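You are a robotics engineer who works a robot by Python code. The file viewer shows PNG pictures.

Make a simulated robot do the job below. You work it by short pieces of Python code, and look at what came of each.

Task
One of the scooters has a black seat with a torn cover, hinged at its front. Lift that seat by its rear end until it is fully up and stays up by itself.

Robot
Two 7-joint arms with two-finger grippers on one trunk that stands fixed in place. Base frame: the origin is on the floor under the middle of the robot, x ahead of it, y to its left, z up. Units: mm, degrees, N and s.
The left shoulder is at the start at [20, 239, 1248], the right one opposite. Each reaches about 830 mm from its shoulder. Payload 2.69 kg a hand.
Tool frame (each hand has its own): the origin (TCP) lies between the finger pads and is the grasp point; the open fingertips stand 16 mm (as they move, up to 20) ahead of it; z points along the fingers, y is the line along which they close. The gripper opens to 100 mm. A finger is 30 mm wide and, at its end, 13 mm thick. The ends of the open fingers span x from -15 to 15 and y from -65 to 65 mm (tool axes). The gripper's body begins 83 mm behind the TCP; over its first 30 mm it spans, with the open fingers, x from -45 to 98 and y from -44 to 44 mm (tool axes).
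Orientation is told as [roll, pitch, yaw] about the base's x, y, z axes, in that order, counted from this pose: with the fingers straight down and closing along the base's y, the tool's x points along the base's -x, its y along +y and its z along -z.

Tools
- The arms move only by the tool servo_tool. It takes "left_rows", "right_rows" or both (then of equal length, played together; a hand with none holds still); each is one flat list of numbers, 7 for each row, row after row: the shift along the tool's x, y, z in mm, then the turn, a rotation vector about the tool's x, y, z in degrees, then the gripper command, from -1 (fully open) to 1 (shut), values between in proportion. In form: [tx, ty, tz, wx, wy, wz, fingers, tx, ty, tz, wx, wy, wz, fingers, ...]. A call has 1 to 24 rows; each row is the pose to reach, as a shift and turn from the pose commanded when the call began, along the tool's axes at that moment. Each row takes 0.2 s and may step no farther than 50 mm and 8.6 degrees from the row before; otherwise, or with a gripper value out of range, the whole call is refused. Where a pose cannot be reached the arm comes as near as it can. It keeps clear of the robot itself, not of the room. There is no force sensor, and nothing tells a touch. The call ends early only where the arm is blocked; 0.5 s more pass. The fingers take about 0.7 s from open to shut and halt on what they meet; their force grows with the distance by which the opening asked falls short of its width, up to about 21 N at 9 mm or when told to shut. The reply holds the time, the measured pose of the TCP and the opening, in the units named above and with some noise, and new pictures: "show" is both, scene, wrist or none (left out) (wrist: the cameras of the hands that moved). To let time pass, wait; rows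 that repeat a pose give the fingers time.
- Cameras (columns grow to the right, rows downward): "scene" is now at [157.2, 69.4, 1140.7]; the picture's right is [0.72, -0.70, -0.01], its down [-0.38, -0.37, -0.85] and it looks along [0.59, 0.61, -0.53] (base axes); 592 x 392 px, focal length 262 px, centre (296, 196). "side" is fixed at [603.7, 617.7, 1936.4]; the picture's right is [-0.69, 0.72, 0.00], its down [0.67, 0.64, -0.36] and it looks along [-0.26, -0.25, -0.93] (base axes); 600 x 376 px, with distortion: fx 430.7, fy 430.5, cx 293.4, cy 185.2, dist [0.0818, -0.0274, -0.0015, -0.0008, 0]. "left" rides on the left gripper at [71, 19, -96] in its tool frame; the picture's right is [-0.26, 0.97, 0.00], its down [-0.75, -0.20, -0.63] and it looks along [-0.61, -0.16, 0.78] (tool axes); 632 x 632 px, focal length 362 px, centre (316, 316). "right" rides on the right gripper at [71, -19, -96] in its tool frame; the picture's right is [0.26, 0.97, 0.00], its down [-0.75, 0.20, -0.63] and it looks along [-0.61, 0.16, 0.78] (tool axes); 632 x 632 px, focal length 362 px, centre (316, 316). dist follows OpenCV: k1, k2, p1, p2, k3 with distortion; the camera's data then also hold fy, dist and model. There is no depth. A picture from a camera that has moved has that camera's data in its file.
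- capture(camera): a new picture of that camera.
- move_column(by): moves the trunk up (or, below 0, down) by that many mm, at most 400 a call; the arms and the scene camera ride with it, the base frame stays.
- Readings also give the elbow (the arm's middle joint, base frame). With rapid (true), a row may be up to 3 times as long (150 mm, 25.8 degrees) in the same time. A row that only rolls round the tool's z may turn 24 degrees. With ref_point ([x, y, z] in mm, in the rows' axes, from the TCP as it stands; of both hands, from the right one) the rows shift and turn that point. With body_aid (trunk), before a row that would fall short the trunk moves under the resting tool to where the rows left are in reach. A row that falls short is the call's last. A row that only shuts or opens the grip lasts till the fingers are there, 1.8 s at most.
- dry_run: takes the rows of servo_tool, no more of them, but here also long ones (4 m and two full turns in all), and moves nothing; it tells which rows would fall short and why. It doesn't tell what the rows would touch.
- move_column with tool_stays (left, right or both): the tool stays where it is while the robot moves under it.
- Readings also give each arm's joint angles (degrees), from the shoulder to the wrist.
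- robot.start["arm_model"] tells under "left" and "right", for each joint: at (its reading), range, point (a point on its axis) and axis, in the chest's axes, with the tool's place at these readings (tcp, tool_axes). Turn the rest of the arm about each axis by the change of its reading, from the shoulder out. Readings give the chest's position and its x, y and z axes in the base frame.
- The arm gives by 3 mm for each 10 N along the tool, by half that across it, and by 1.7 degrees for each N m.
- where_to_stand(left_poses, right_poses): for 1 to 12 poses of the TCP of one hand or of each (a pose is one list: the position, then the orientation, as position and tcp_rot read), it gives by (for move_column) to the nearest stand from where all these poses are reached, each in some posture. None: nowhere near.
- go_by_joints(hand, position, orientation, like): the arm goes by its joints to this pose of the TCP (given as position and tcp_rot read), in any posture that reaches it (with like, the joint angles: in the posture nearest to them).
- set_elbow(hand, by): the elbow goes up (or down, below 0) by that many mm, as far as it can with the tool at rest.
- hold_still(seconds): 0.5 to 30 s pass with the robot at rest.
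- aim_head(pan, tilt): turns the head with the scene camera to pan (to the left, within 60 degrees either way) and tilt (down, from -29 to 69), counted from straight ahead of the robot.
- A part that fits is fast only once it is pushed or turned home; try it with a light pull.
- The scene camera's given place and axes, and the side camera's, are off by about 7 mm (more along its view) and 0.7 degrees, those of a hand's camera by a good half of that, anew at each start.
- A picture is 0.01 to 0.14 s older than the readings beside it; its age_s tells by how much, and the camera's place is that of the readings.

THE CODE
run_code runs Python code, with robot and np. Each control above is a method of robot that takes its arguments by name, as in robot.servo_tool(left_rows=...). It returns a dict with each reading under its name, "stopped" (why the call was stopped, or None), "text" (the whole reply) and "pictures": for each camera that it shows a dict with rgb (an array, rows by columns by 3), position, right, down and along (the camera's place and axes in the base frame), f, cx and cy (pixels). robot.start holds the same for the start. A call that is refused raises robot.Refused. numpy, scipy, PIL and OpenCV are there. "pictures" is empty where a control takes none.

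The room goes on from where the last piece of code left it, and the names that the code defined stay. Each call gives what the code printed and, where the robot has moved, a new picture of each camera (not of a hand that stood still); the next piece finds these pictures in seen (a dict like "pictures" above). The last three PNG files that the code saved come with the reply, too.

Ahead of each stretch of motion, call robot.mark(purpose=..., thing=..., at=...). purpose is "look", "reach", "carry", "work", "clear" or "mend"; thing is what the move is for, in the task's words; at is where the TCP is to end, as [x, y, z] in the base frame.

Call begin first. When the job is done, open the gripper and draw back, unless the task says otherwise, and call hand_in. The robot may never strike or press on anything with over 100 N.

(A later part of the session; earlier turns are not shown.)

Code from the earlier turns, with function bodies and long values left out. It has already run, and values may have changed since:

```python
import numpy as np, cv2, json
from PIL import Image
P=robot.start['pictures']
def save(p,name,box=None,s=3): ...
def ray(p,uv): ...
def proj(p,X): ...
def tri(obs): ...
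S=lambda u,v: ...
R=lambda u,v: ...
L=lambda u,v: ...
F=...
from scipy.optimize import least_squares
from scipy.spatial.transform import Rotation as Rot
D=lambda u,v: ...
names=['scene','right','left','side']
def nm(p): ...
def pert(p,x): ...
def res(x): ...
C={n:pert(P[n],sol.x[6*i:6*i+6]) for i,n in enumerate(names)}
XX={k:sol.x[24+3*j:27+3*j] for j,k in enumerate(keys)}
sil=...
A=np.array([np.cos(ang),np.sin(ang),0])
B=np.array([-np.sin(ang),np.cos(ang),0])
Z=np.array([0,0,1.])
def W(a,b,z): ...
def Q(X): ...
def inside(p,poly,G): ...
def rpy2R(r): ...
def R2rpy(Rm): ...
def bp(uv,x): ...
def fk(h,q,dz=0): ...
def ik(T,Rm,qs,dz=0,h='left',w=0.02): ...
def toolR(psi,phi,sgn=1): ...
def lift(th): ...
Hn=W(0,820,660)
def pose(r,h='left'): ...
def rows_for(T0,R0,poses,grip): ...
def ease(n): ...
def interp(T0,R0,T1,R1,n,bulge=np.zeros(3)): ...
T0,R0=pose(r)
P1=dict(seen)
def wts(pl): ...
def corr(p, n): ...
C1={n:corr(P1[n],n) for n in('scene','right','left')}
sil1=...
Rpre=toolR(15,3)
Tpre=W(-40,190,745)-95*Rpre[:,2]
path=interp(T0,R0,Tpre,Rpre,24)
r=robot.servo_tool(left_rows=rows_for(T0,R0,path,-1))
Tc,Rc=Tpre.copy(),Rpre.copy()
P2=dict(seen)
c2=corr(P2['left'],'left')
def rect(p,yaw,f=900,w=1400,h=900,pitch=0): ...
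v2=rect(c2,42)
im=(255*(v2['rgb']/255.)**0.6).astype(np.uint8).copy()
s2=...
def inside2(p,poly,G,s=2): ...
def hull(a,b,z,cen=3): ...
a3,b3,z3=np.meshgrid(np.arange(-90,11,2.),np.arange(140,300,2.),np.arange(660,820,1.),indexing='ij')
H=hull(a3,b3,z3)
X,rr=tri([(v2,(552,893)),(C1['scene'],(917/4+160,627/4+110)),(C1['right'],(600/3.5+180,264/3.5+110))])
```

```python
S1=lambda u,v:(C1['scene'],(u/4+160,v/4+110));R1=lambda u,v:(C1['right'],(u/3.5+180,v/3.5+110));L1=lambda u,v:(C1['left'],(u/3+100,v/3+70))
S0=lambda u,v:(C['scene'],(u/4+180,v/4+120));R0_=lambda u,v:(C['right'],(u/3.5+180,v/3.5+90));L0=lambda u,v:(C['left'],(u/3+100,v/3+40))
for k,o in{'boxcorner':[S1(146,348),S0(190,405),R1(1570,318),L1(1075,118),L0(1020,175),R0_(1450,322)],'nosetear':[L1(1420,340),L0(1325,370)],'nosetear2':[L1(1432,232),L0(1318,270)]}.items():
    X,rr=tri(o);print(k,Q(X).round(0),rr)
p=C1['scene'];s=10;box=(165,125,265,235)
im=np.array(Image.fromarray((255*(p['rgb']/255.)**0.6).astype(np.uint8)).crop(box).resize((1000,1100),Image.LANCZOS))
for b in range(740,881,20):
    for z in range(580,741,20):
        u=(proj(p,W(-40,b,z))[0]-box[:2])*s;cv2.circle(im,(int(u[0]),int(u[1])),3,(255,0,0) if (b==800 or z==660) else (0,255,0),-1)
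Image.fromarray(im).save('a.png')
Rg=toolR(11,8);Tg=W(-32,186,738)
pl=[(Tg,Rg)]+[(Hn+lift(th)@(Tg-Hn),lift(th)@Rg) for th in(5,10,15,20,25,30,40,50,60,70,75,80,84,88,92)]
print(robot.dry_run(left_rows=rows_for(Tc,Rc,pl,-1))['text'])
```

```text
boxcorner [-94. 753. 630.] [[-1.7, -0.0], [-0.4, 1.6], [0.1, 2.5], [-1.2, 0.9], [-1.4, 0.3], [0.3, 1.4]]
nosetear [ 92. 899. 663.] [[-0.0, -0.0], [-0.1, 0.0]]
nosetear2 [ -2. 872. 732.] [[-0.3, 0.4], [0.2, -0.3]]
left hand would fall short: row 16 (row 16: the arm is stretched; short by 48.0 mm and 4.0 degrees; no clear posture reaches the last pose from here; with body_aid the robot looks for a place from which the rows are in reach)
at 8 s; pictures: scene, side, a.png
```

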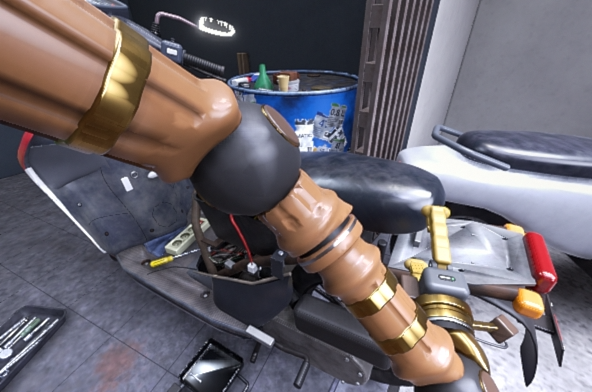

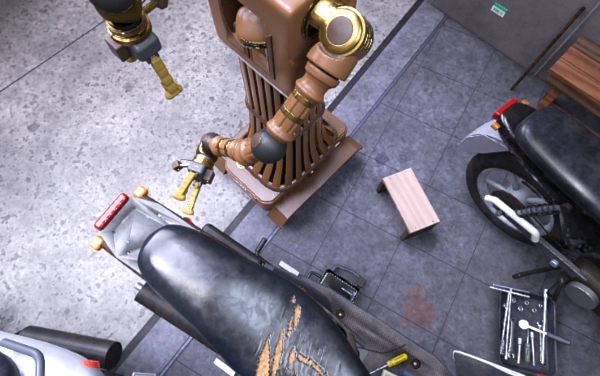

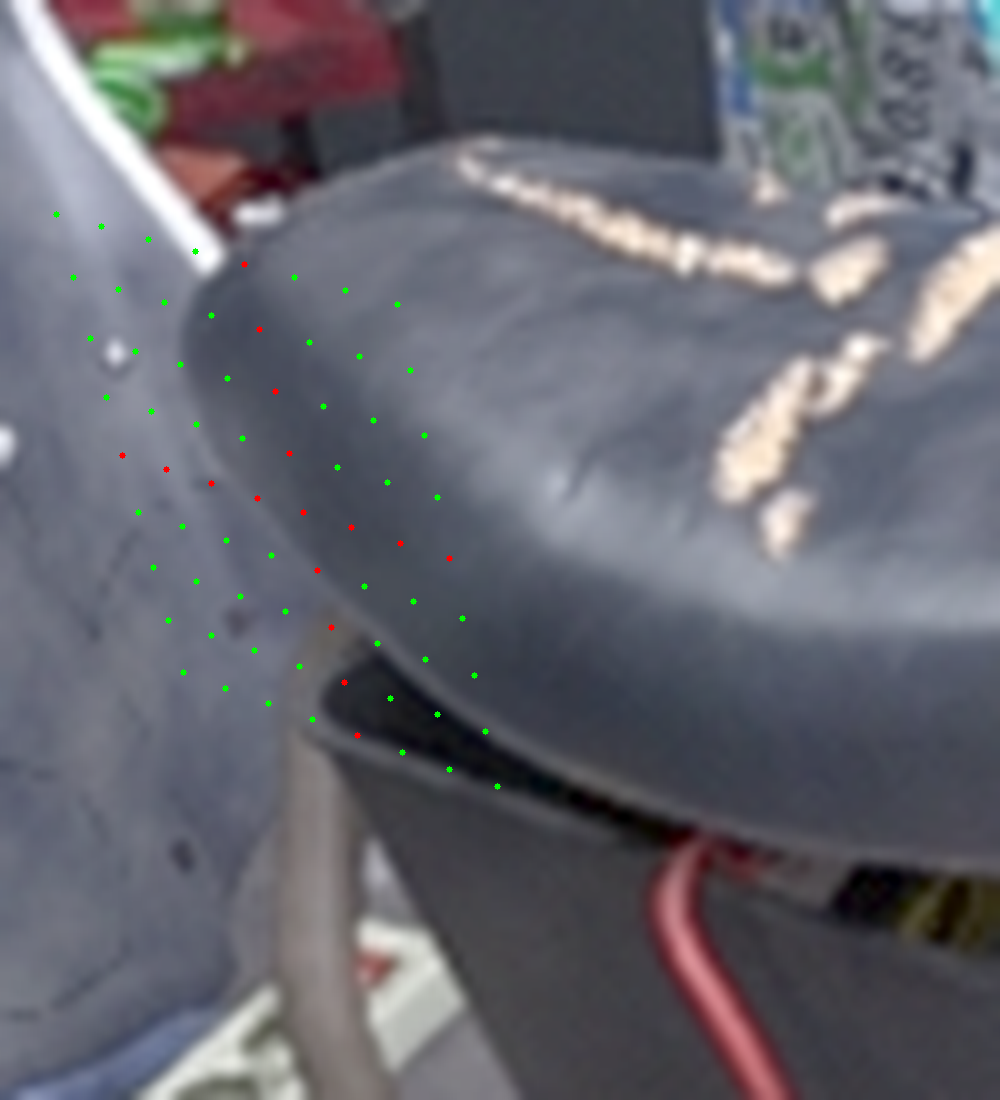

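```python
Hn=W(0,803,648)
robot.mark(purpose='reach',thing='rear end of the torn black seat',at=[float(x) for x in Tg])
path=interp(Tc,Rc,Tg,Rg,7)
r=robot.servo_tool(left_rows=rows_for(Tc,Rc,path,-1),show='wrist');print(r['text'])
Tc,Rc=Tg.copy(),Rg.copy()
P3=r['pictures']
print(Q(pose(r)[0]))
v3=rect(corr(P3['left'],'left'),50,f=600)
Image.fromarray((255*(v3['rgb']/255.)**0.6).astype(np.uint8)).save('a.png')
```

```text
clock: 10.4
left_position: [625.5, 150.2, 738.0]
left_tcp_rot: [-98.4, -0.1, 112.3]
left_opening: 99.9
left_joint angles: [54.1, -1.8, 54.9, 35.7, -18.6, 84.2, 50.6]
left_elbow: [271.9, 203.5, 938.0]
right_position: [425.5, 62.6, 1219.1]
right_tcp_rot: [-0.2, 0.2, 0.0]
right_opening: 100.0
right_joint angles: [151.0, -13.5, 44.7, 59.5, -12.0, -90.1, 45.0]
right_elbow: [187.1, -143.2, 1400.7]
left joints allow a turn about the tool's z of: [230.0, -120.0]
trunk travel left (down, up): [-365.0, 325.0]
chest position: [18.8, -0.3, 1138.8]
chest axes: [[0.9999, -0.0001, -0.0173], [0.0001, 1.0, 0.0], [0.0173, 0.0, 0.9999]]
head pan, tilt: [40.1, 31.4]
[-33.62091708 186.03312591 738.        ]
at 10 s; pictures: scene, left, side, a.png
```

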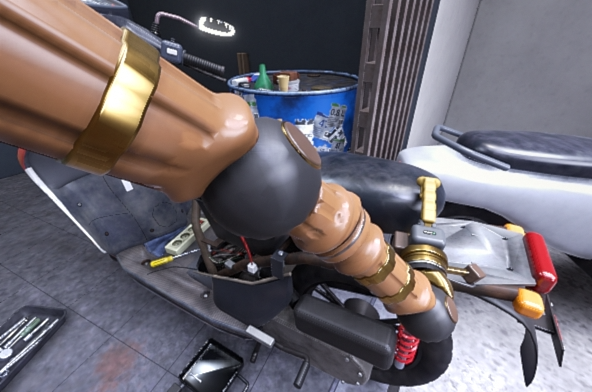

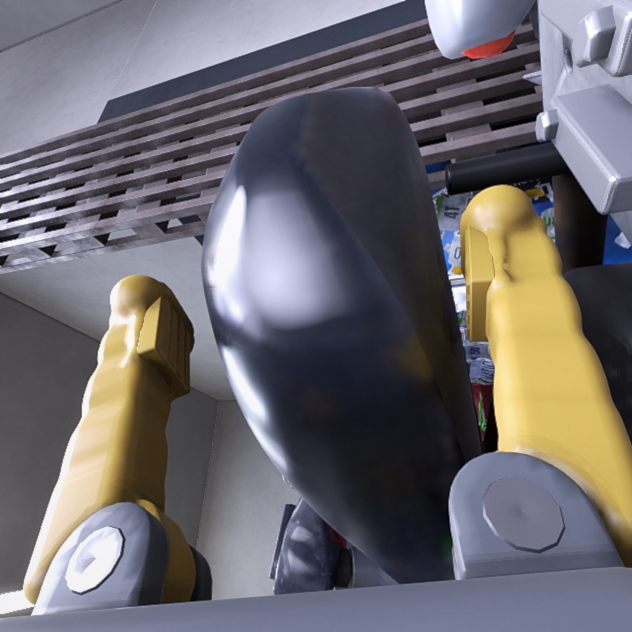

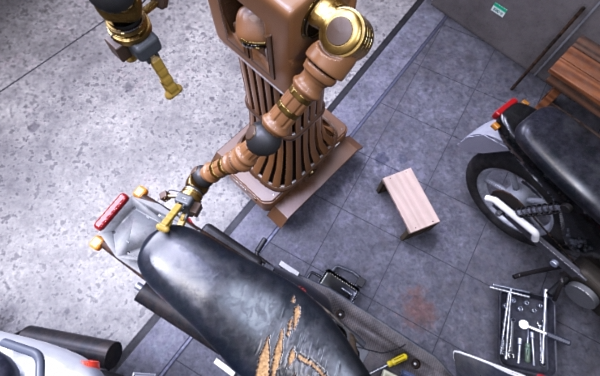

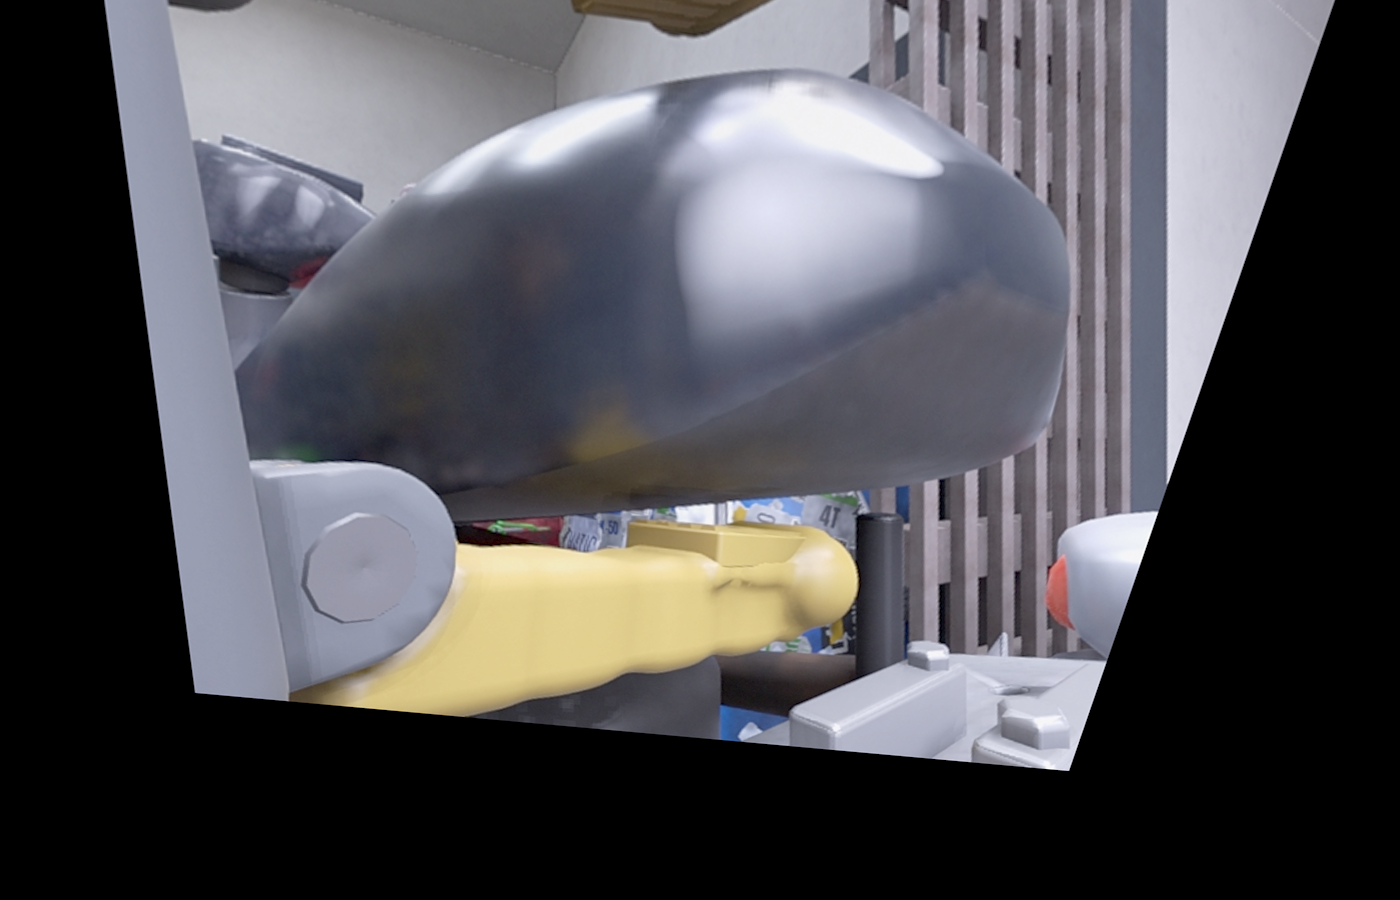

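```python
r=robot.servo_tool(left_rows=[0,0,0,0,0,0,1],show='wrist');print(r['text'])
P4=r['pictures'];T4,R4=pose(r);print(Q(T4))
```

```text
clock: 11.7
left_position: [627.3, 149.9, 738.3]
left_tcp_rot: [-98.1, -0.1, 112.3]
left_opening: 82.2
left_joint angles: [53.9, -2.0, 54.9, 35.3, -18.5, 83.8, 50.6]
left_elbow: [269.9, 202.7, 936.9]
right_position: [426.0, 62.8, 1219.0]
right_tcp_rot: [-0.2, 0.2, 0.0]
right_opening: 100.0
right_joint angles: [151.0, -13.5, 44.7, 59.5, -12.0, -90.1, 45.1]
right_elbow: [187.1, -143.2, 1400.7]
left joints allow a turn about the tool's z of: [230.0, -120.0]
trunk travel left (down, up): [-365.0, 325.0]
chest position: [19.3, -0.0, 1138.8]
chest axes: [[0.9998, -0.0001, -0.0178], [0.0001, 1.0, -0.0003], [0.0178, 0.0003, 0.9998]]
head pan, tilt: [40.1, 31.4]
[-31.91123085 185.39518156 738.3       ]
at 12 s; pictures: scene, left, side
```

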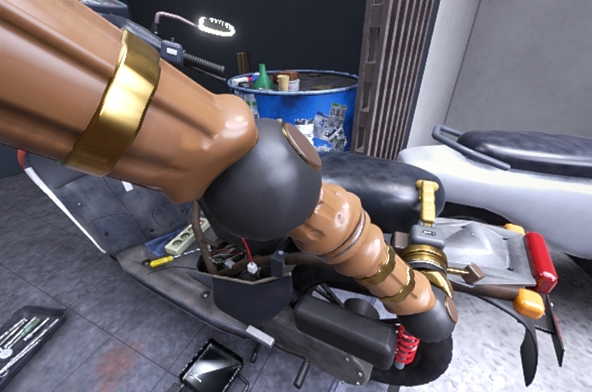

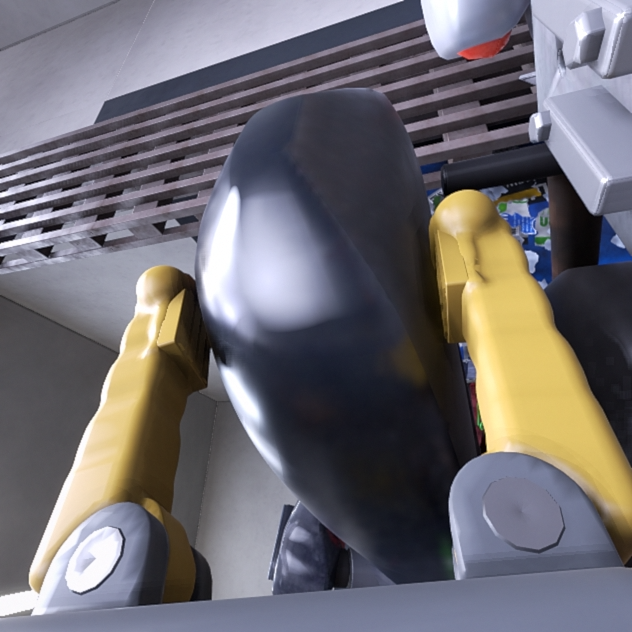

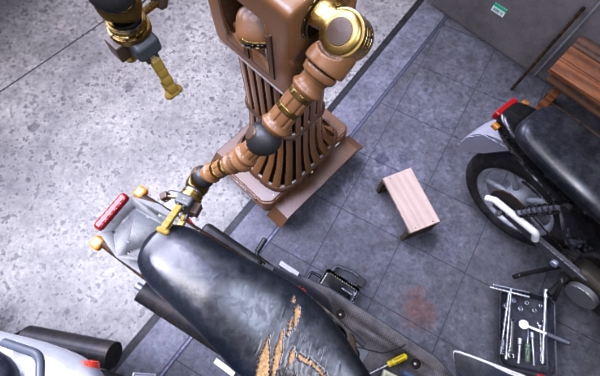

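```python
def arc(th,Hh=None):
    Hh=Hn if Hh is None else Hh
    return Hh+lift(th)@(Tg-Hh),lift(th)@Rg
path=[arc(14*s) for s in ease(8)]
robot.mark(purpose='work',thing='torn black seat',at=[float(x) for x in path[-1][0]])
r=robot.servo_tool(left_rows=rows_for(Tc,Rc,path,1),show='both');print(r['text'])
Tc,Rc=path[-1]
P5=r['pictures'];T5,R5=pose(r);print(Q(T5),Q(Tc),np.degrees(Rot.from_matrix(Rc.T@R5).as_rotvec()))
```

```text
clock: 13.7
left_position: [616.8, 187.1, 885.7]
left_tcp_rot: [-94.3, 13.3, 111.9]
left_opening: 81.7
left_joint angles: [74.4, 22.2, 63.5, 87.2, -16.5, 97.6, 45.5]
left_elbow: [314.4, 334.5, 1046.5]
right_position: [426.8, 62.0, 1217.5]
right_tcp_rot: [-0.2, 0.1, 0.1]
right_opening: 100.0
right_joint angles: [151.0, -13.5, 44.7, 59.6, -12.0, -90.0, 45.1]
right_elbow: [187.1, -143.2, 1400.7]
left joints allow a turn about the tool's z of: [260.0, -150.0]
trunk travel left (down, up): [-365.0, 325.0]
chest position: [20.7, -0.1, 1138.2]
chest axes: [[0.9998, -0.0001, -0.0183], [0.0001, 1.0, 0.0004], [0.0183, -0.0004, 0.9998]]
head pan, tilt: [40.1, 31.4]
[-35.12022165 223.91520724 885.7       ] [-32.         226.10050749 884.59242495] [-1.07634435  0.45139218  0.40141184]
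at 14 s; pictures: scene, left, side
```

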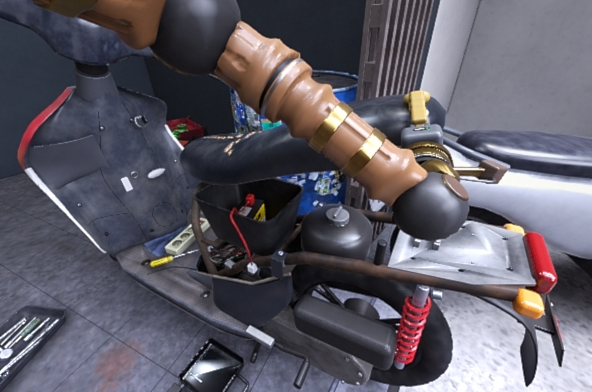

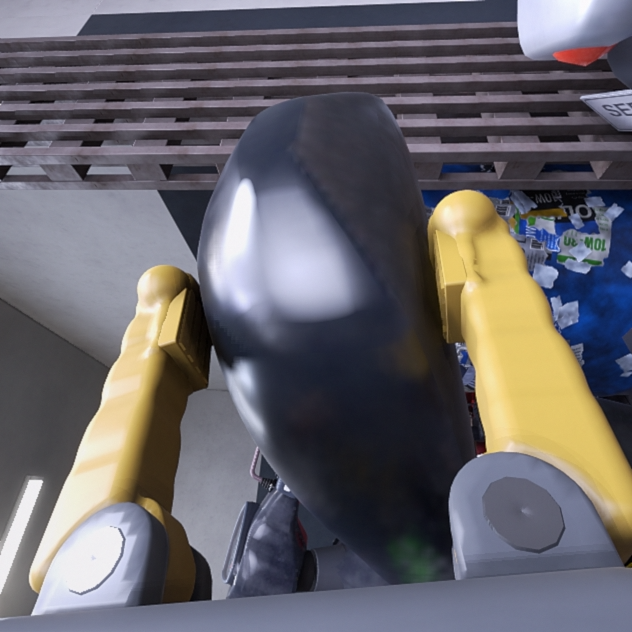

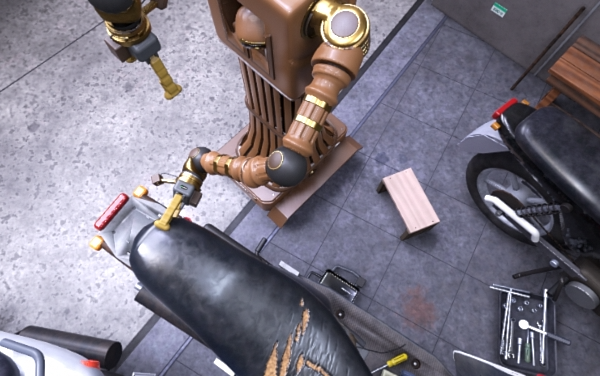

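```python
def gam(x,g=0.6): return (255*(x/255.)**g).astype(np.uint8)
def pair(p,q,box,s,name):
    ims=[np.array(Image.fromarray(gam(x['rgb'])).crop(box).resize(((box[2]-box[0])*s,(box[3]-box[1])*s),Image.LANCZOS)) for x in(p,q)]
    Image.fromarray(np.hstack(ims)).save(name)
pair(P4['left'],P5['left'],(180,70,480,590),2,'a.png')
pair(P['side'],P5['side'],(240,270,380,376),6,'b.png')
pair(P1['scene'],P5['scene'],(170,120,290,220),7,'c.png')
```

```text
Traceback (most recent call last):
  File "code18", line 7, in <module>
    pair(P['side'],P5['side'],(240,270,380,376),6,'b.png')
                   ~~^^^^^^^^
KeyError: 'side'
at 14 s; pictures: a.png
```

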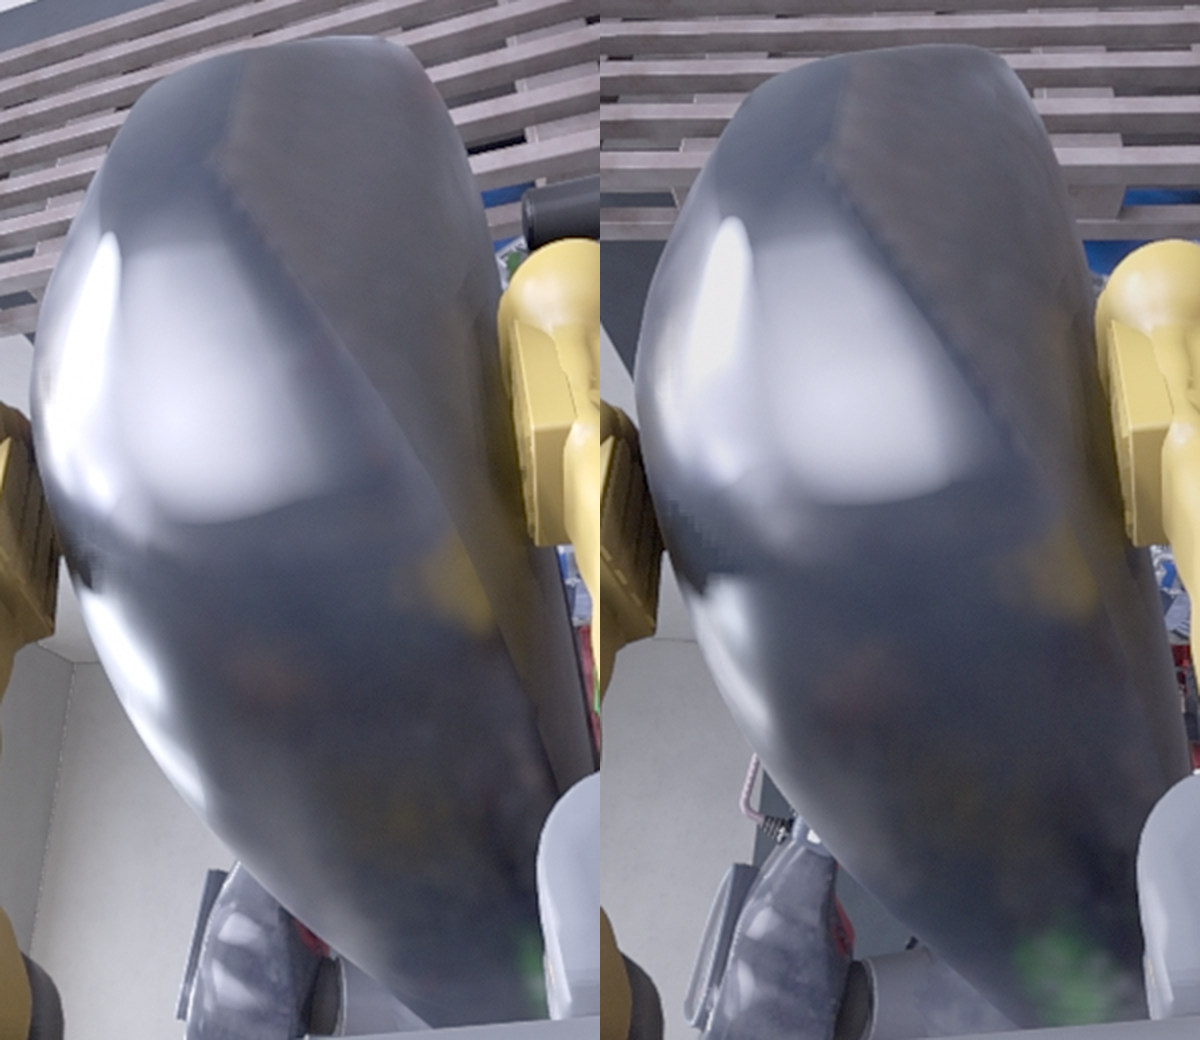

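```python
P5=dict(seen)
pair(P['side'],P5['side'],(240,270,380,376),6,'b.png')
pair(P1['scene'],P5['scene'],(170,120,290,220),7,'c.png')
```

```text
at 14 s; pictures: b.png, c.png
```

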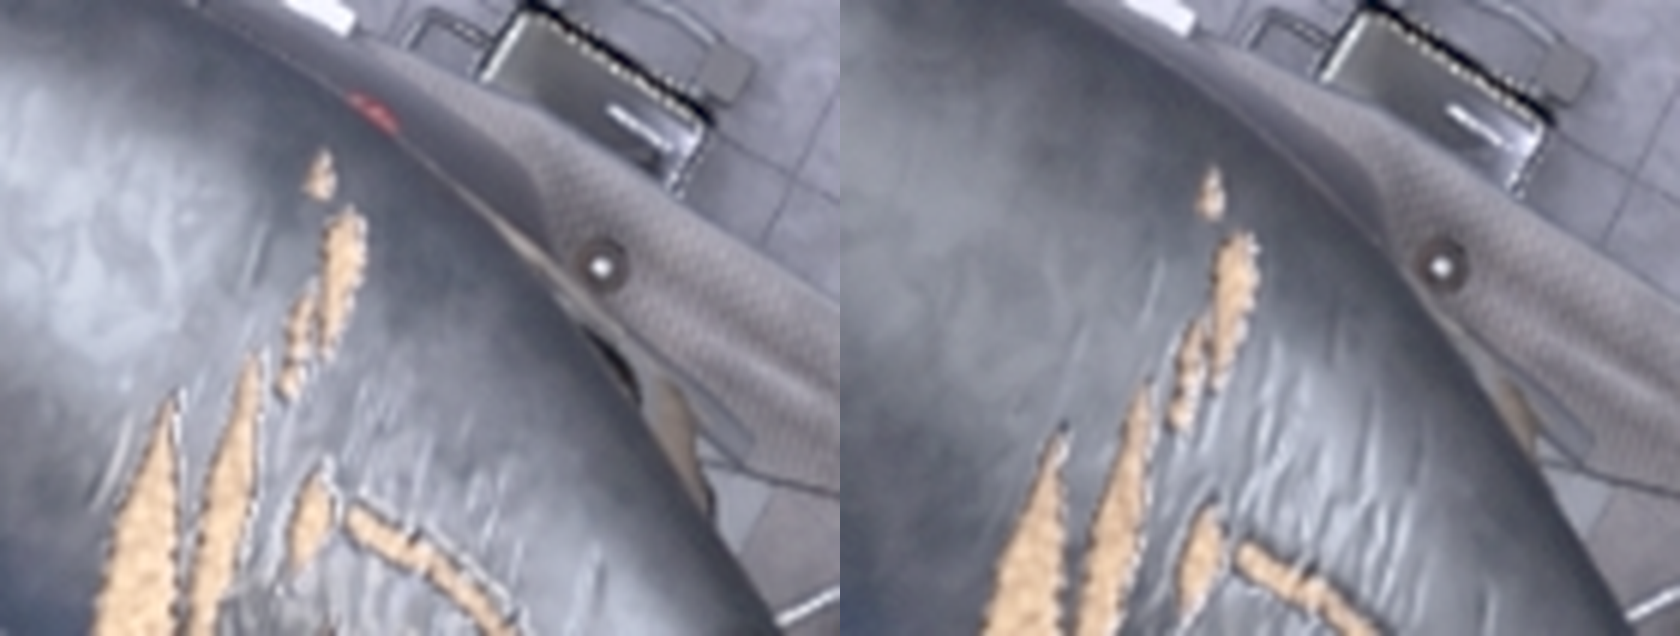

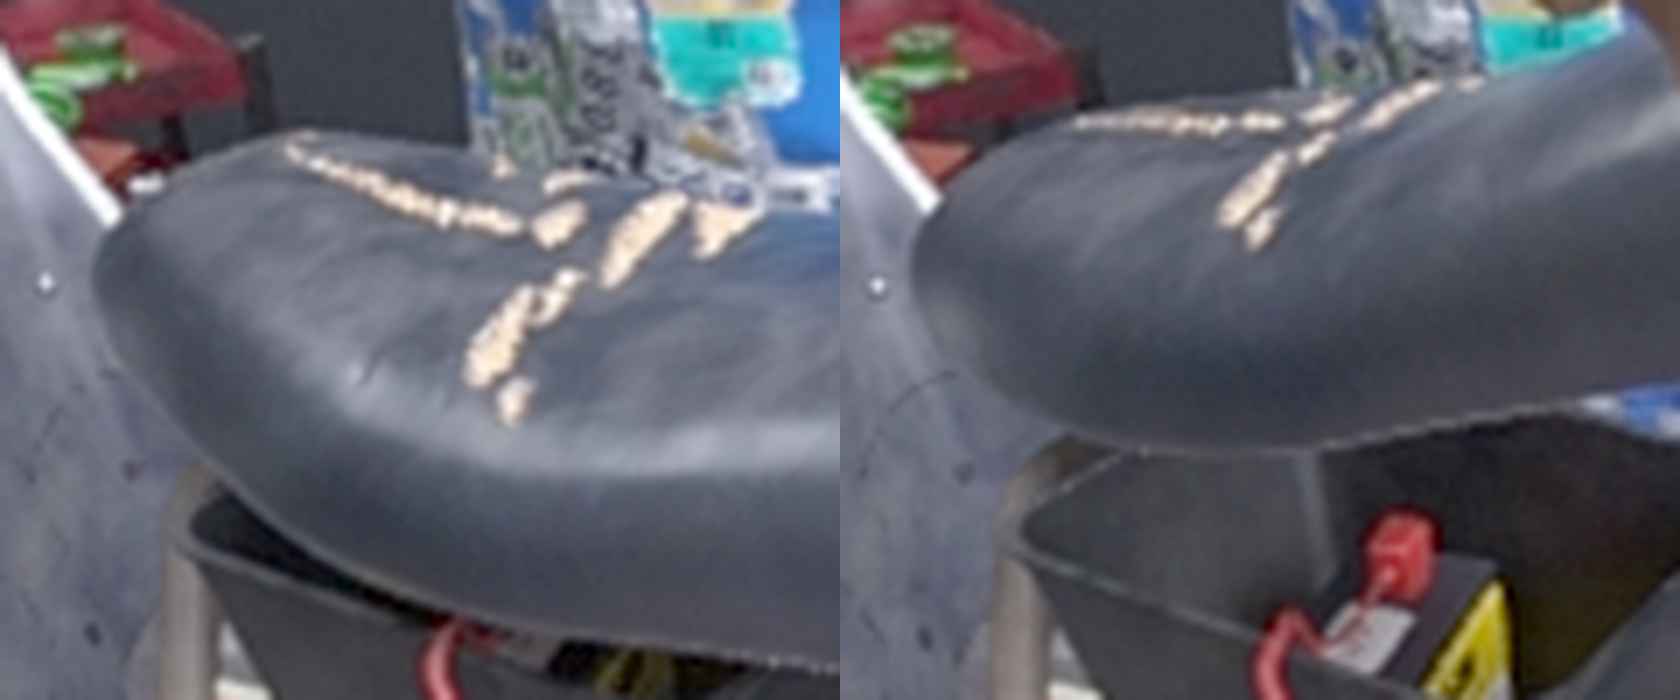

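```python
c5=corr(P5['scene'],'scene')
obs=[]  # (state, camera before, camera after, X0, pixel shift)
for k,a,b in(('dot',(320,178),(371,197)),('tear2',(312,522),(361,556)),('t4',(257,355),(306,385)),('t3',(175,397),(222,430))):
    obs.append((0,C['side'],C['side'],XX[k],(np.array(b)-a)/6))
Xref=tri([(C1['scene'],(45/7+170,284/7+120)),(C['scene'],(835/4,711/4))])[0]
o,d=ray(C1['scene'],(45/7+170,284/7+120));Xref=o+1350*d
off=np.array([38/7+170,286/7+120])-proj(c5,Xref)[0];print('ref off',off)
for k,a,b in(('dot',(514,400),(422,230)),('tear2',(560,224),(488,110)),('tearend',(290,152),(238,122))):
    obs.append((0,C1['scene'],c5,XX[k],(np.array(b)-a)/7-off))
tcps=[(0,T5,np.array([0,0,0.]))]
def seatT(x,i):
    ax=A*np.cos(np.radians(x[2]))+B*np.sin(np.radians(x[2]))+Z*np.radians(x[3]);ax/=np.linalg.norm(ax)
    Rm=Rot.from_rotvec(-ax*np.radians(x[4+i])).as_matrix();h=W(0,x[0],x[1])
    return Rm,h
def resh(x):
    r=[]
    for i,ca,cb,X,dp in obs:
        Rm,h=seatT(x,i);r+=list((proj(cb,h+Rm@(X-h))[0]-proj(ca,X)[0]-dp)/0.5)
    for i,T,_ in tcps:
        Rm,h=seatT(x,i);r+=list((h+Rm@(T4-h)-T)/2.0)
    r+=[x[2]/1.5,x[3]/1.0]
    return np.array(r)
s=least_squares(resh,[803,648,0,0,14]);print(s.x.round(1),s.fun.round(1));print(np.sqrt(np.diag(np.linalg.inv(s.jac.T@s.jac))).round(1))
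```

```text
ref off [-0.28445437 -0.07725731]
[8.657e+02 6.458e+02 9.000e-01 4.000e-01 1.260e+01] [-0.  -1.   0.9  0.7  0.9 -0.2  0.5 -0.2  0.2 -1.1  0.5  0.6  1.   0.3
  1.  -0.7 -0.4  0.6  0.4]
[5.8 3.2 1.2 0.5 0.2]
at 14 s; pictures: none, as the robot has not moved
```

```python
xh=s.x.copy()
def arc2(th,x=None):
    x=xh if x is None else x
    xx=np.r_[x[:4],th];Rm,h=seatT(xx,0)
    return h+Rm@(Tg-h),Rm@Rg
def arcpath(th0,th1,n,Tc,Rc):
    Ta,Ra=arc2(th0);dT=Tc-Ta;dR=Rot.from_matrix(Ra.T@Rc).as_rotvec();out=[]
    for k,s_ in enumerate(ease(n)):
        T,Rm=arc2(th0+(th1-th0)*s_);w=max(0,1-(k+1)/min(n,5))
        out.append((T+w*dT,Rm@Rot.from_rotvec(w*dR).as_matrix()))
    return out
print(Q(arc2(12.6)[0]),Q(Tc))
path=arcpath(12.6,45,14,Tc,Rc)
rows=rows_for(Tc,Rc,path,1)
d=robot.dry_run(left_rows=rows)['text'];print(d)
if 'every row' in d:
    robot.mark(purpose='work',thing='torn black seat',at=[float(x) for x in path[-1][0]])
    r=robot.servo_tool(left_rows=rows,show='both');print(r['text'])
    Tc,Rc=path[-1]
    T6,R6=pose(r);print(Q(T6),Q(Tc),np.degrees(Rot.from_matrix(Rc.T@R6).as_rotvec()))
```

```text
[-33.55507963 222.50754757 883.91700655] [-32.         226.10050749 884.59242495]
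every row is in reach
clock: 16.9
left_position: [573.1, 409.0, 1194.6]
left_tcp_rot: [-88.1, 44.0, 115.1]
left_opening: 80.2
left_joint angles: [107.4, 70.8, 83.1, 120.5, 11.7, 73.8, 38.8]
left_elbow: [148.6, 533.8, 1174.2]
right_position: [427.9, 61.9, 1219.4]
right_tcp_rot: [-0.2, 0.1, 0.1]
right_opening: 100.0
right_joint angles: [151.0, -13.6, 44.7, 59.2, -12.0, -90.4, 45.0]
right_elbow: [188.4, -140.8, 1396.3]
left joints allow a turn about the tool's z of: [330.0, -160.0]
trunk travel left (down, up): [-365.0, 325.0]
chest position: [22.8, -0.3, 1137.1]
chest axes: [[0.9998, -0.0001, -0.019], [0.0001, 1.0, -0.0001], [0.019, 0.0001, 0.9998]]
head pan, tilt: [40.1, 31.4]
[ -35.67681349  450.07663234 1194.6       ] [ -39.07769882  450.22017005 1191.12293482] [-0.46058269  0.40198025  0.15124164]
at 17 s; pictures: scene, left, side
```

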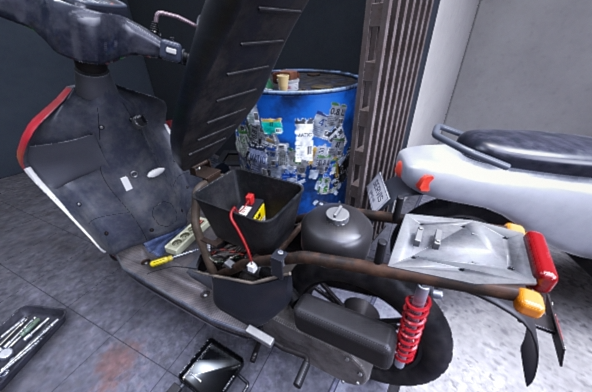

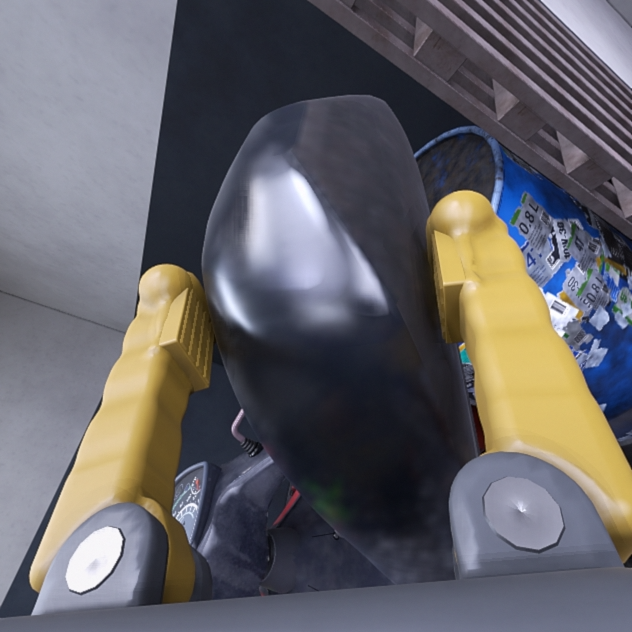

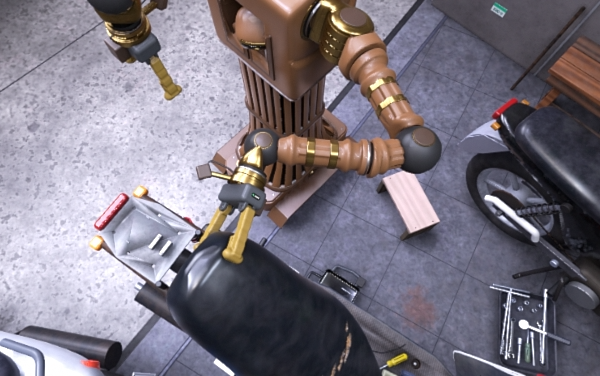

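```python
P6=dict(seen);c6=corr(P6['scene'],'scene')
box=(160,120,260,220);s_=10
im=np.array(Image.fromarray(gam(P6['scene']['rgb'],0.5)).crop(box).resize((1000,1000),Image.LANCZOS))
for b,z,col in((866,646,(255,0,0)),(840,646,(0,255,0)),(815,646,(0,0,255))):
    for a in(-40,-20,0,20,40):
        u=(proj(c6,W(a,b,z))[0]-box[:2])*s_;cv2.circle(im,(int(u[0]),int(u[1])),4,col,-1)
Image.fromarray(im).save('a.png')
box=(150,200,400,376);s_=6
im=np.array(Image.fromarray(gam(P6['side']['rgb'],0.7)).crop(box).resize((1500,1056),Image.LANCZOS))
Rm,h=seatT(np.r_[xh[:4],45.3],0)
for k in('dot','t3','t4','tear2'):
    u=(proj(C['side'],h+Rm@(XX[k]-h))[0]-box[:2])*s_;print(k,u);cv2.circle(im,(int(u[0]),int(u[1])),4,(255,0,0),-1)
Image.fromarray(im).save('b.png')
pair(P4['left'],P6['left'],(180,70,480,590),2,'c.png')
```

```text
dot [1189.37375855  752.63370423]
t3 [1043.34998324 1042.83964703]
t4 [1121.36576571  977.25414137]
tear2 [1141.80364246 1145.95904341]
at 17 s; pictures: a.png, b.png, c.png
```

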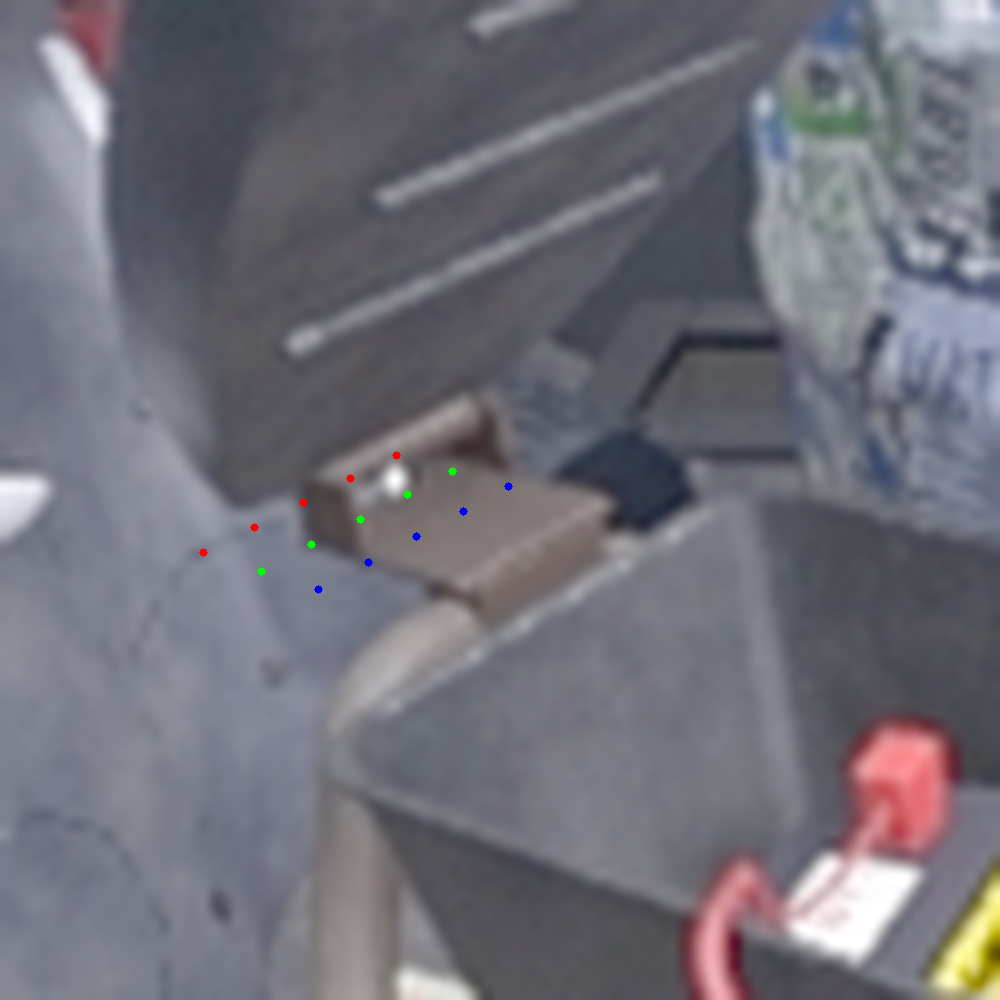

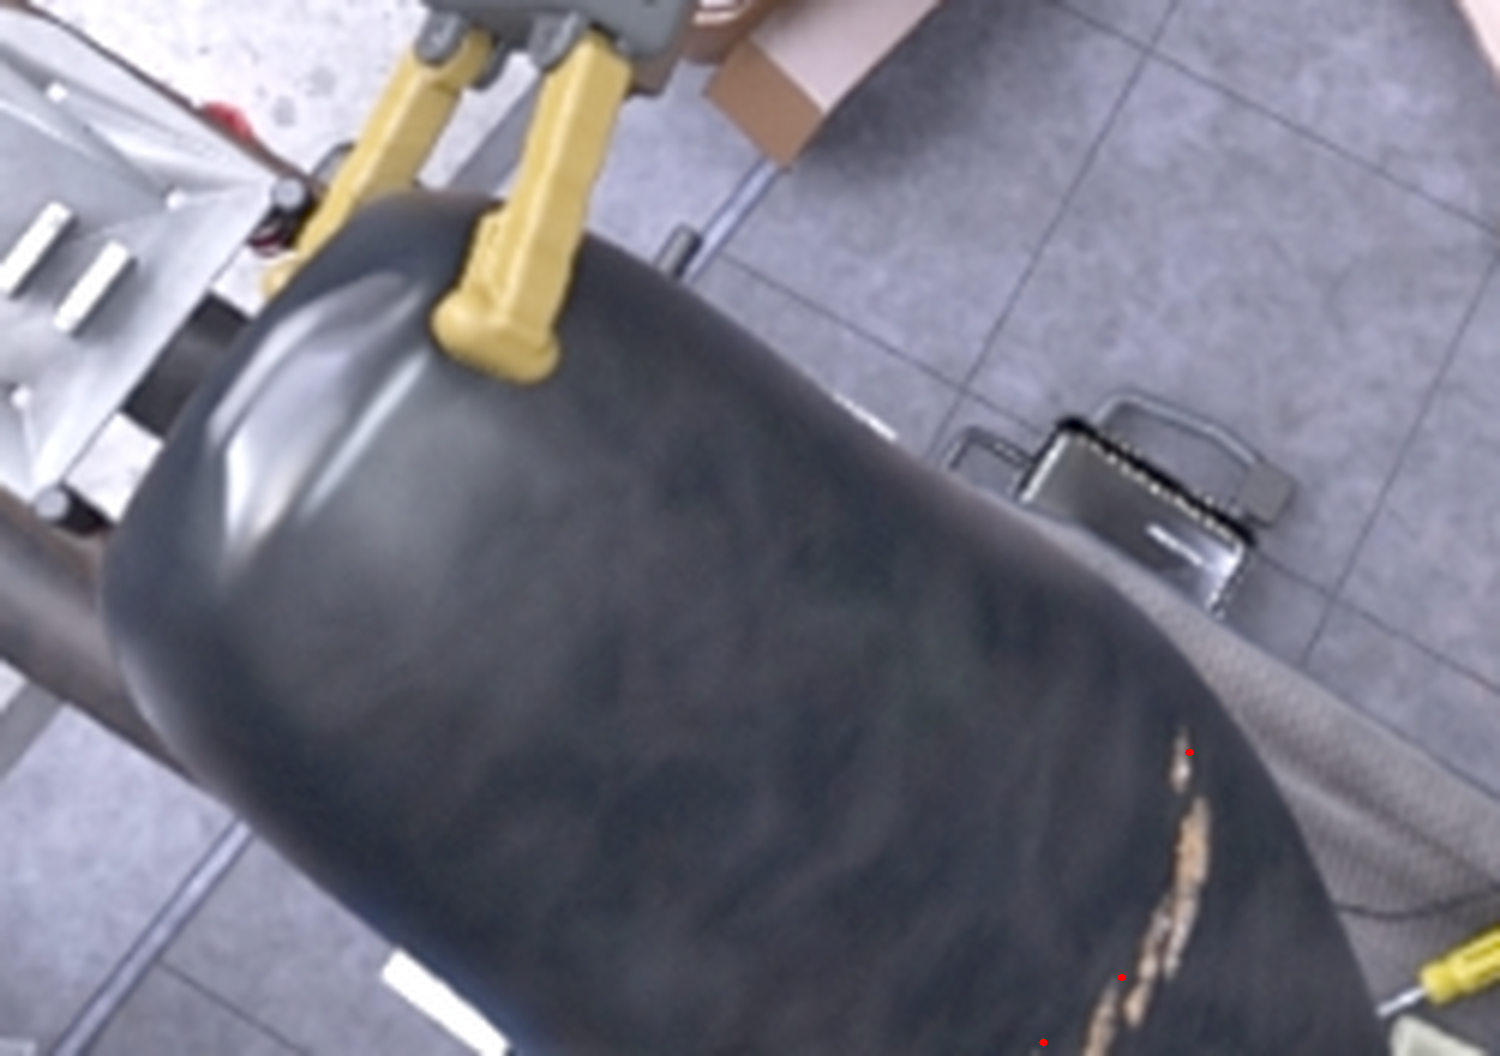

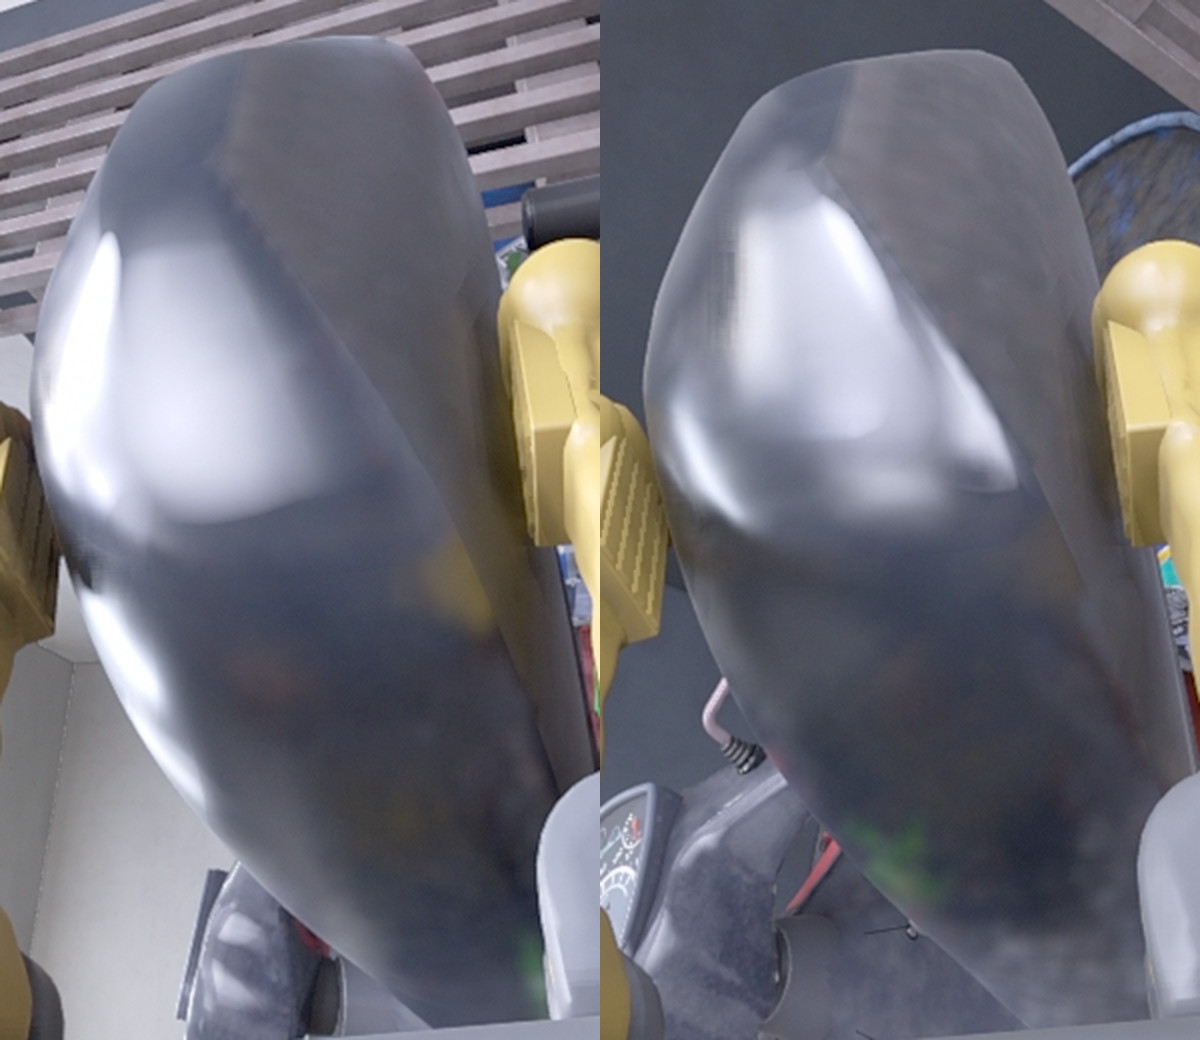

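```python
obs.append((1,C['side'],C['side'],XX['dot'],np.array([1180/6+150,767/6+200])-np.array([320/6+240,178/6+270])))
obs.append((1,C['side'],C['side'],XX['t4'],np.array([1111/6+150,990/6+200])-np.array([257/6+240,355/6+270])))
# outline points in the hand camera: (before pixel, after pixel, outward normal, approx 3D point in seat coords)
c4=corr(P4['left'],'left');c6l=corr(P6['left'],'left')
Hp=W(a3[H],b3[H],z3[H]);Hp=np.vstack([Hp,W(6-a3[H],b3[H],z3[H])])
uvH=proj(c4,Hp)
sp=[((340,36),(340,51),(0,-1)),((130,112),(143,112),(-.8,-.6)),((31,400),(44,400),(-1,0)),((100,660),(119,660),(-.92,.38)),((240,860),(263,860),(-.72,.69)),((468,150),(463,150),(.95,-.3)),((215,155),(222,160),(1,0)),((215,155),(222,160),(0,1))]
spo=[]
for a,b,n in sp:
    a=np.array(a)/2+(180,70);b=np.array(b)/2+(180,70);o,d=ray(c4,a)
    dist=np.linalg.norm(np.cross(Hp-o,d),axis=1);t=(Hp-o)@d
    if a[0]>280 and a[0]<290: tt=t[dist<1.5].min()
    else:
        k=np.argsort(np.linalg.norm(uvH-a,axis=1))[:30];tt=np.median(t[k])
    spo.append((o+d*tt,b,np.array(n)));print(Q(o+d*tt).round(0))
def resh2(x):
    r=[]
    for i,ca,cb,X,dp in obs:
        Rm,h=seatT(x,i);r+=list((proj(cb,h+Rm@(X-h))[0]-proj(ca,X)[0]-dp)/0.7)
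    Rm,h=seatT(x,0);r+=list((h+Rm@(T4-h)-T5)/2.5)
    Rm,h=seatT(x,1)
    for X,b,n in spo: r.append((proj(c6l,h+Rm@(X-h))[0]-b)@n/2.5)
    r+=list((proj(c6,W(x[6],x[0],x[1]))[0]-np.array([395/10+160,442/10+120]))/1.0)+[(x[6]-3)/6]
    r+=[x[2]/1.5,x[3]/1.0]
    return np.array(r)
s=least_squares(resh2,[860,650,0,0,12.6,45,0]);print(s.x.round(1),s.fun.round(1));print(np.sqrt(np.diag(np.linalg.inv(s.jac.T@s.jac))).round(1))
Rm,h=seatT(s.x,1);print('TCP in seat frame now',Q(h+Rm.T@(T6-h)).round(1))
```

```text
[ 45. 154. 720.]
[ 22. 148. 757.]
[-27. 169. 773.]
[-56. 205. 772.]
[-74. 269. 764.]
[ 58. 188. 698.]
[ -2. 149. 737.]
[ -2. 149. 737.]
[ 8.577e+02  6.494e+02 -1.100e+00  5.000e-01  1.290e+01  4.590e+01
  2.590e+01] [-0.3 -0.4  0.2  0.8  0.3  0.2 -0.   0.2  0.5 -1.1  0.9  0.9  1.3  1.
 -0.2 -0.5  0.1 -1.   1.1 -0.4  0.3  0.4 -0.8 -0.3  0.2 -0.2  0.1 -1.
 -0.1 -1.5  2.5  3.8 -0.7  0.5]
[2.6 1.4 0.6 0.4 0.2 0.2 3.5]
TCP in seat frame now [-36.6 182.4 735.3]
at 17 s; pictures: none, as the robot has not moved
```

```python
def resh3(x):
    r=resh2(x);r[-3]=(x[6]-(0-np.radians(x[2])*800))/6;return r
s=least_squares(resh3,s.x);print(s.x.round(1),s.fun.round(1))
xh=s.x.copy();th6=xh[5]
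Rm,h=seatT(xh,1)
# grasp pose in the seat's frame: keep the present command, a mm deeper
Tg=h+Rm.T@(Tc-h);Tg=Tg+2.5*A;Rg=Rm.T@Rc
print(Q(Tg),Q(arc2(90)[0]))
for dz in(-110,0,50,100,150):
    q=np.array(r['left_joint angles']);out=[]
    for th in(46,55,65,75,80,83,85,87,89,91):
        q,e=ik(*arc2(th),q,dz);out.append((th,int(e),int(q[3])))
    print(dz,out)
```

```text
[858.8 648.7  -1.9   1.   12.9  45.9  33.5] [-0.2 -0.4  0.2  0.8  0.3  0.1 -0.   0.1  0.3 -1.2  0.9  0.9  1.4  1.
  0.3  0.3  0.1 -0.3  0.9 -0.4  0.2  0.6 -0.8 -0.2  0.4 -0.1  0.6 -1.
 -0.3  0.1  1.7  1.1 -1.3  1. ]
[-37.73905597 184.95944654 732.29019675] [ -22.24342133  943.37894061 1323.11469975]
-110 [(46, 0, 119), (55, 0, 111), (65, 0, 94), (75, 0, 68), (80, 0, 46), (83, 0, 20), (85, 12, 10), (87, 26, 10), (89, 40, 10), (91, 55, 10)]
0 [(46, 0, 120), (55, 0, 117), (65, 0, 103), (75, 0, 80), (80, 0, 63), (83, 0, 49), (85, 0, 36), (87, 3, 11), (89, 18, 10), (91, 34, 10)]
50 [(46, 0, 118), (55, 0, 117), (65, 0, 105), (75, 0, 83), (80, 0, 67), (83, 0, 54), (85, 0, 42), (87, 0, 22), (89, 13, 10), (91, 28, 10)]
100 [(46, 0, 115), (55, 0, 115), (65, 0, 105), (75, 0, 84), (80, 0, 68), (83, 0, 56), (85, 0, 45), (87, 0, 28), (89, 10, 10), (91, 26, 10)]
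150 [(46, 0, 110), (55, 0, 112), (65, 0, 104), (75, 0, 84), (80, 0, 68), (83, 0, 56), (85, 0, 45), (87, 0, 28), (89, 10, 10), (91, 26, 10)]
at 17 s; pictures: none, as the robot has not moved
```

```python
def onz(p,uv,z):
    o,d=ray(p,uv);return Q(o+d*(z-o[2])/d[2]).round(0)
print('box corners',onz(c6,(340/10+160,755/10+120),630),onz(c6,(730/10+160,505/10+120),630))
print('posts',onz(C['side'],(288/6+150,193/6+200),683),onz(C['side'],(55/6+150,505/6+200),683))
robot.mark(purpose='work',thing='torn black seat',at=[float(x) for x in Tc])
r=robot.move_column(by=190,tool_stays='left');print(r['text'])
T7,R7=pose(r);print(Q(T7),Q(Tc),np.degrees(Rot.from_matrix(Rc.T@R7).as_rotvec()))
```

```text
box corners [-88. 758. 630.] [ 88. 765. 630.]
posts [-89. 231. 683.] [ 90. 233. 683.]
clock: 20.4
left_position: [571.9, 410.0, 1195.8]
left_tcp_rot: [-88.4, 44.7, 115.7]
left_opening: 80.0
left_joint angles: [84.2, 67.9, 73.7, 117.4, -16.5, 77.1, 63.6]
left_elbow: [165.7, 528.5, 1307.4]
right_position: [428.8, 61.8, 1408.2]
right_tcp_rot: [-0.2, 0.1, 0.1]
right_opening: 100.0
right_joint angles: [151.7, -13.4, 44.5, 60.5, -11.5, -89.8, 45.1]
right_elbow: [186.9, -142.8, 1588.8]
trunk travel left (down, up): [-555.0, 135.0]
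chest position: [24.7, 0.3, 1327.5]
chest axes: [[0.9998, -0.0001, -0.0185], [0.0001, 1.0, -0.0002], [0.0185, 0.0002, 0.9998]]
head pan, tilt: [40.1, 31.4]
[ -36.66395711  451.28723032 1195.8       ] [ -39.07769882  450.22017005 1191.12293482] [ 0.25687873 -0.0074204  -0.56240588]
at 20 s; pictures: scene, right, side
```

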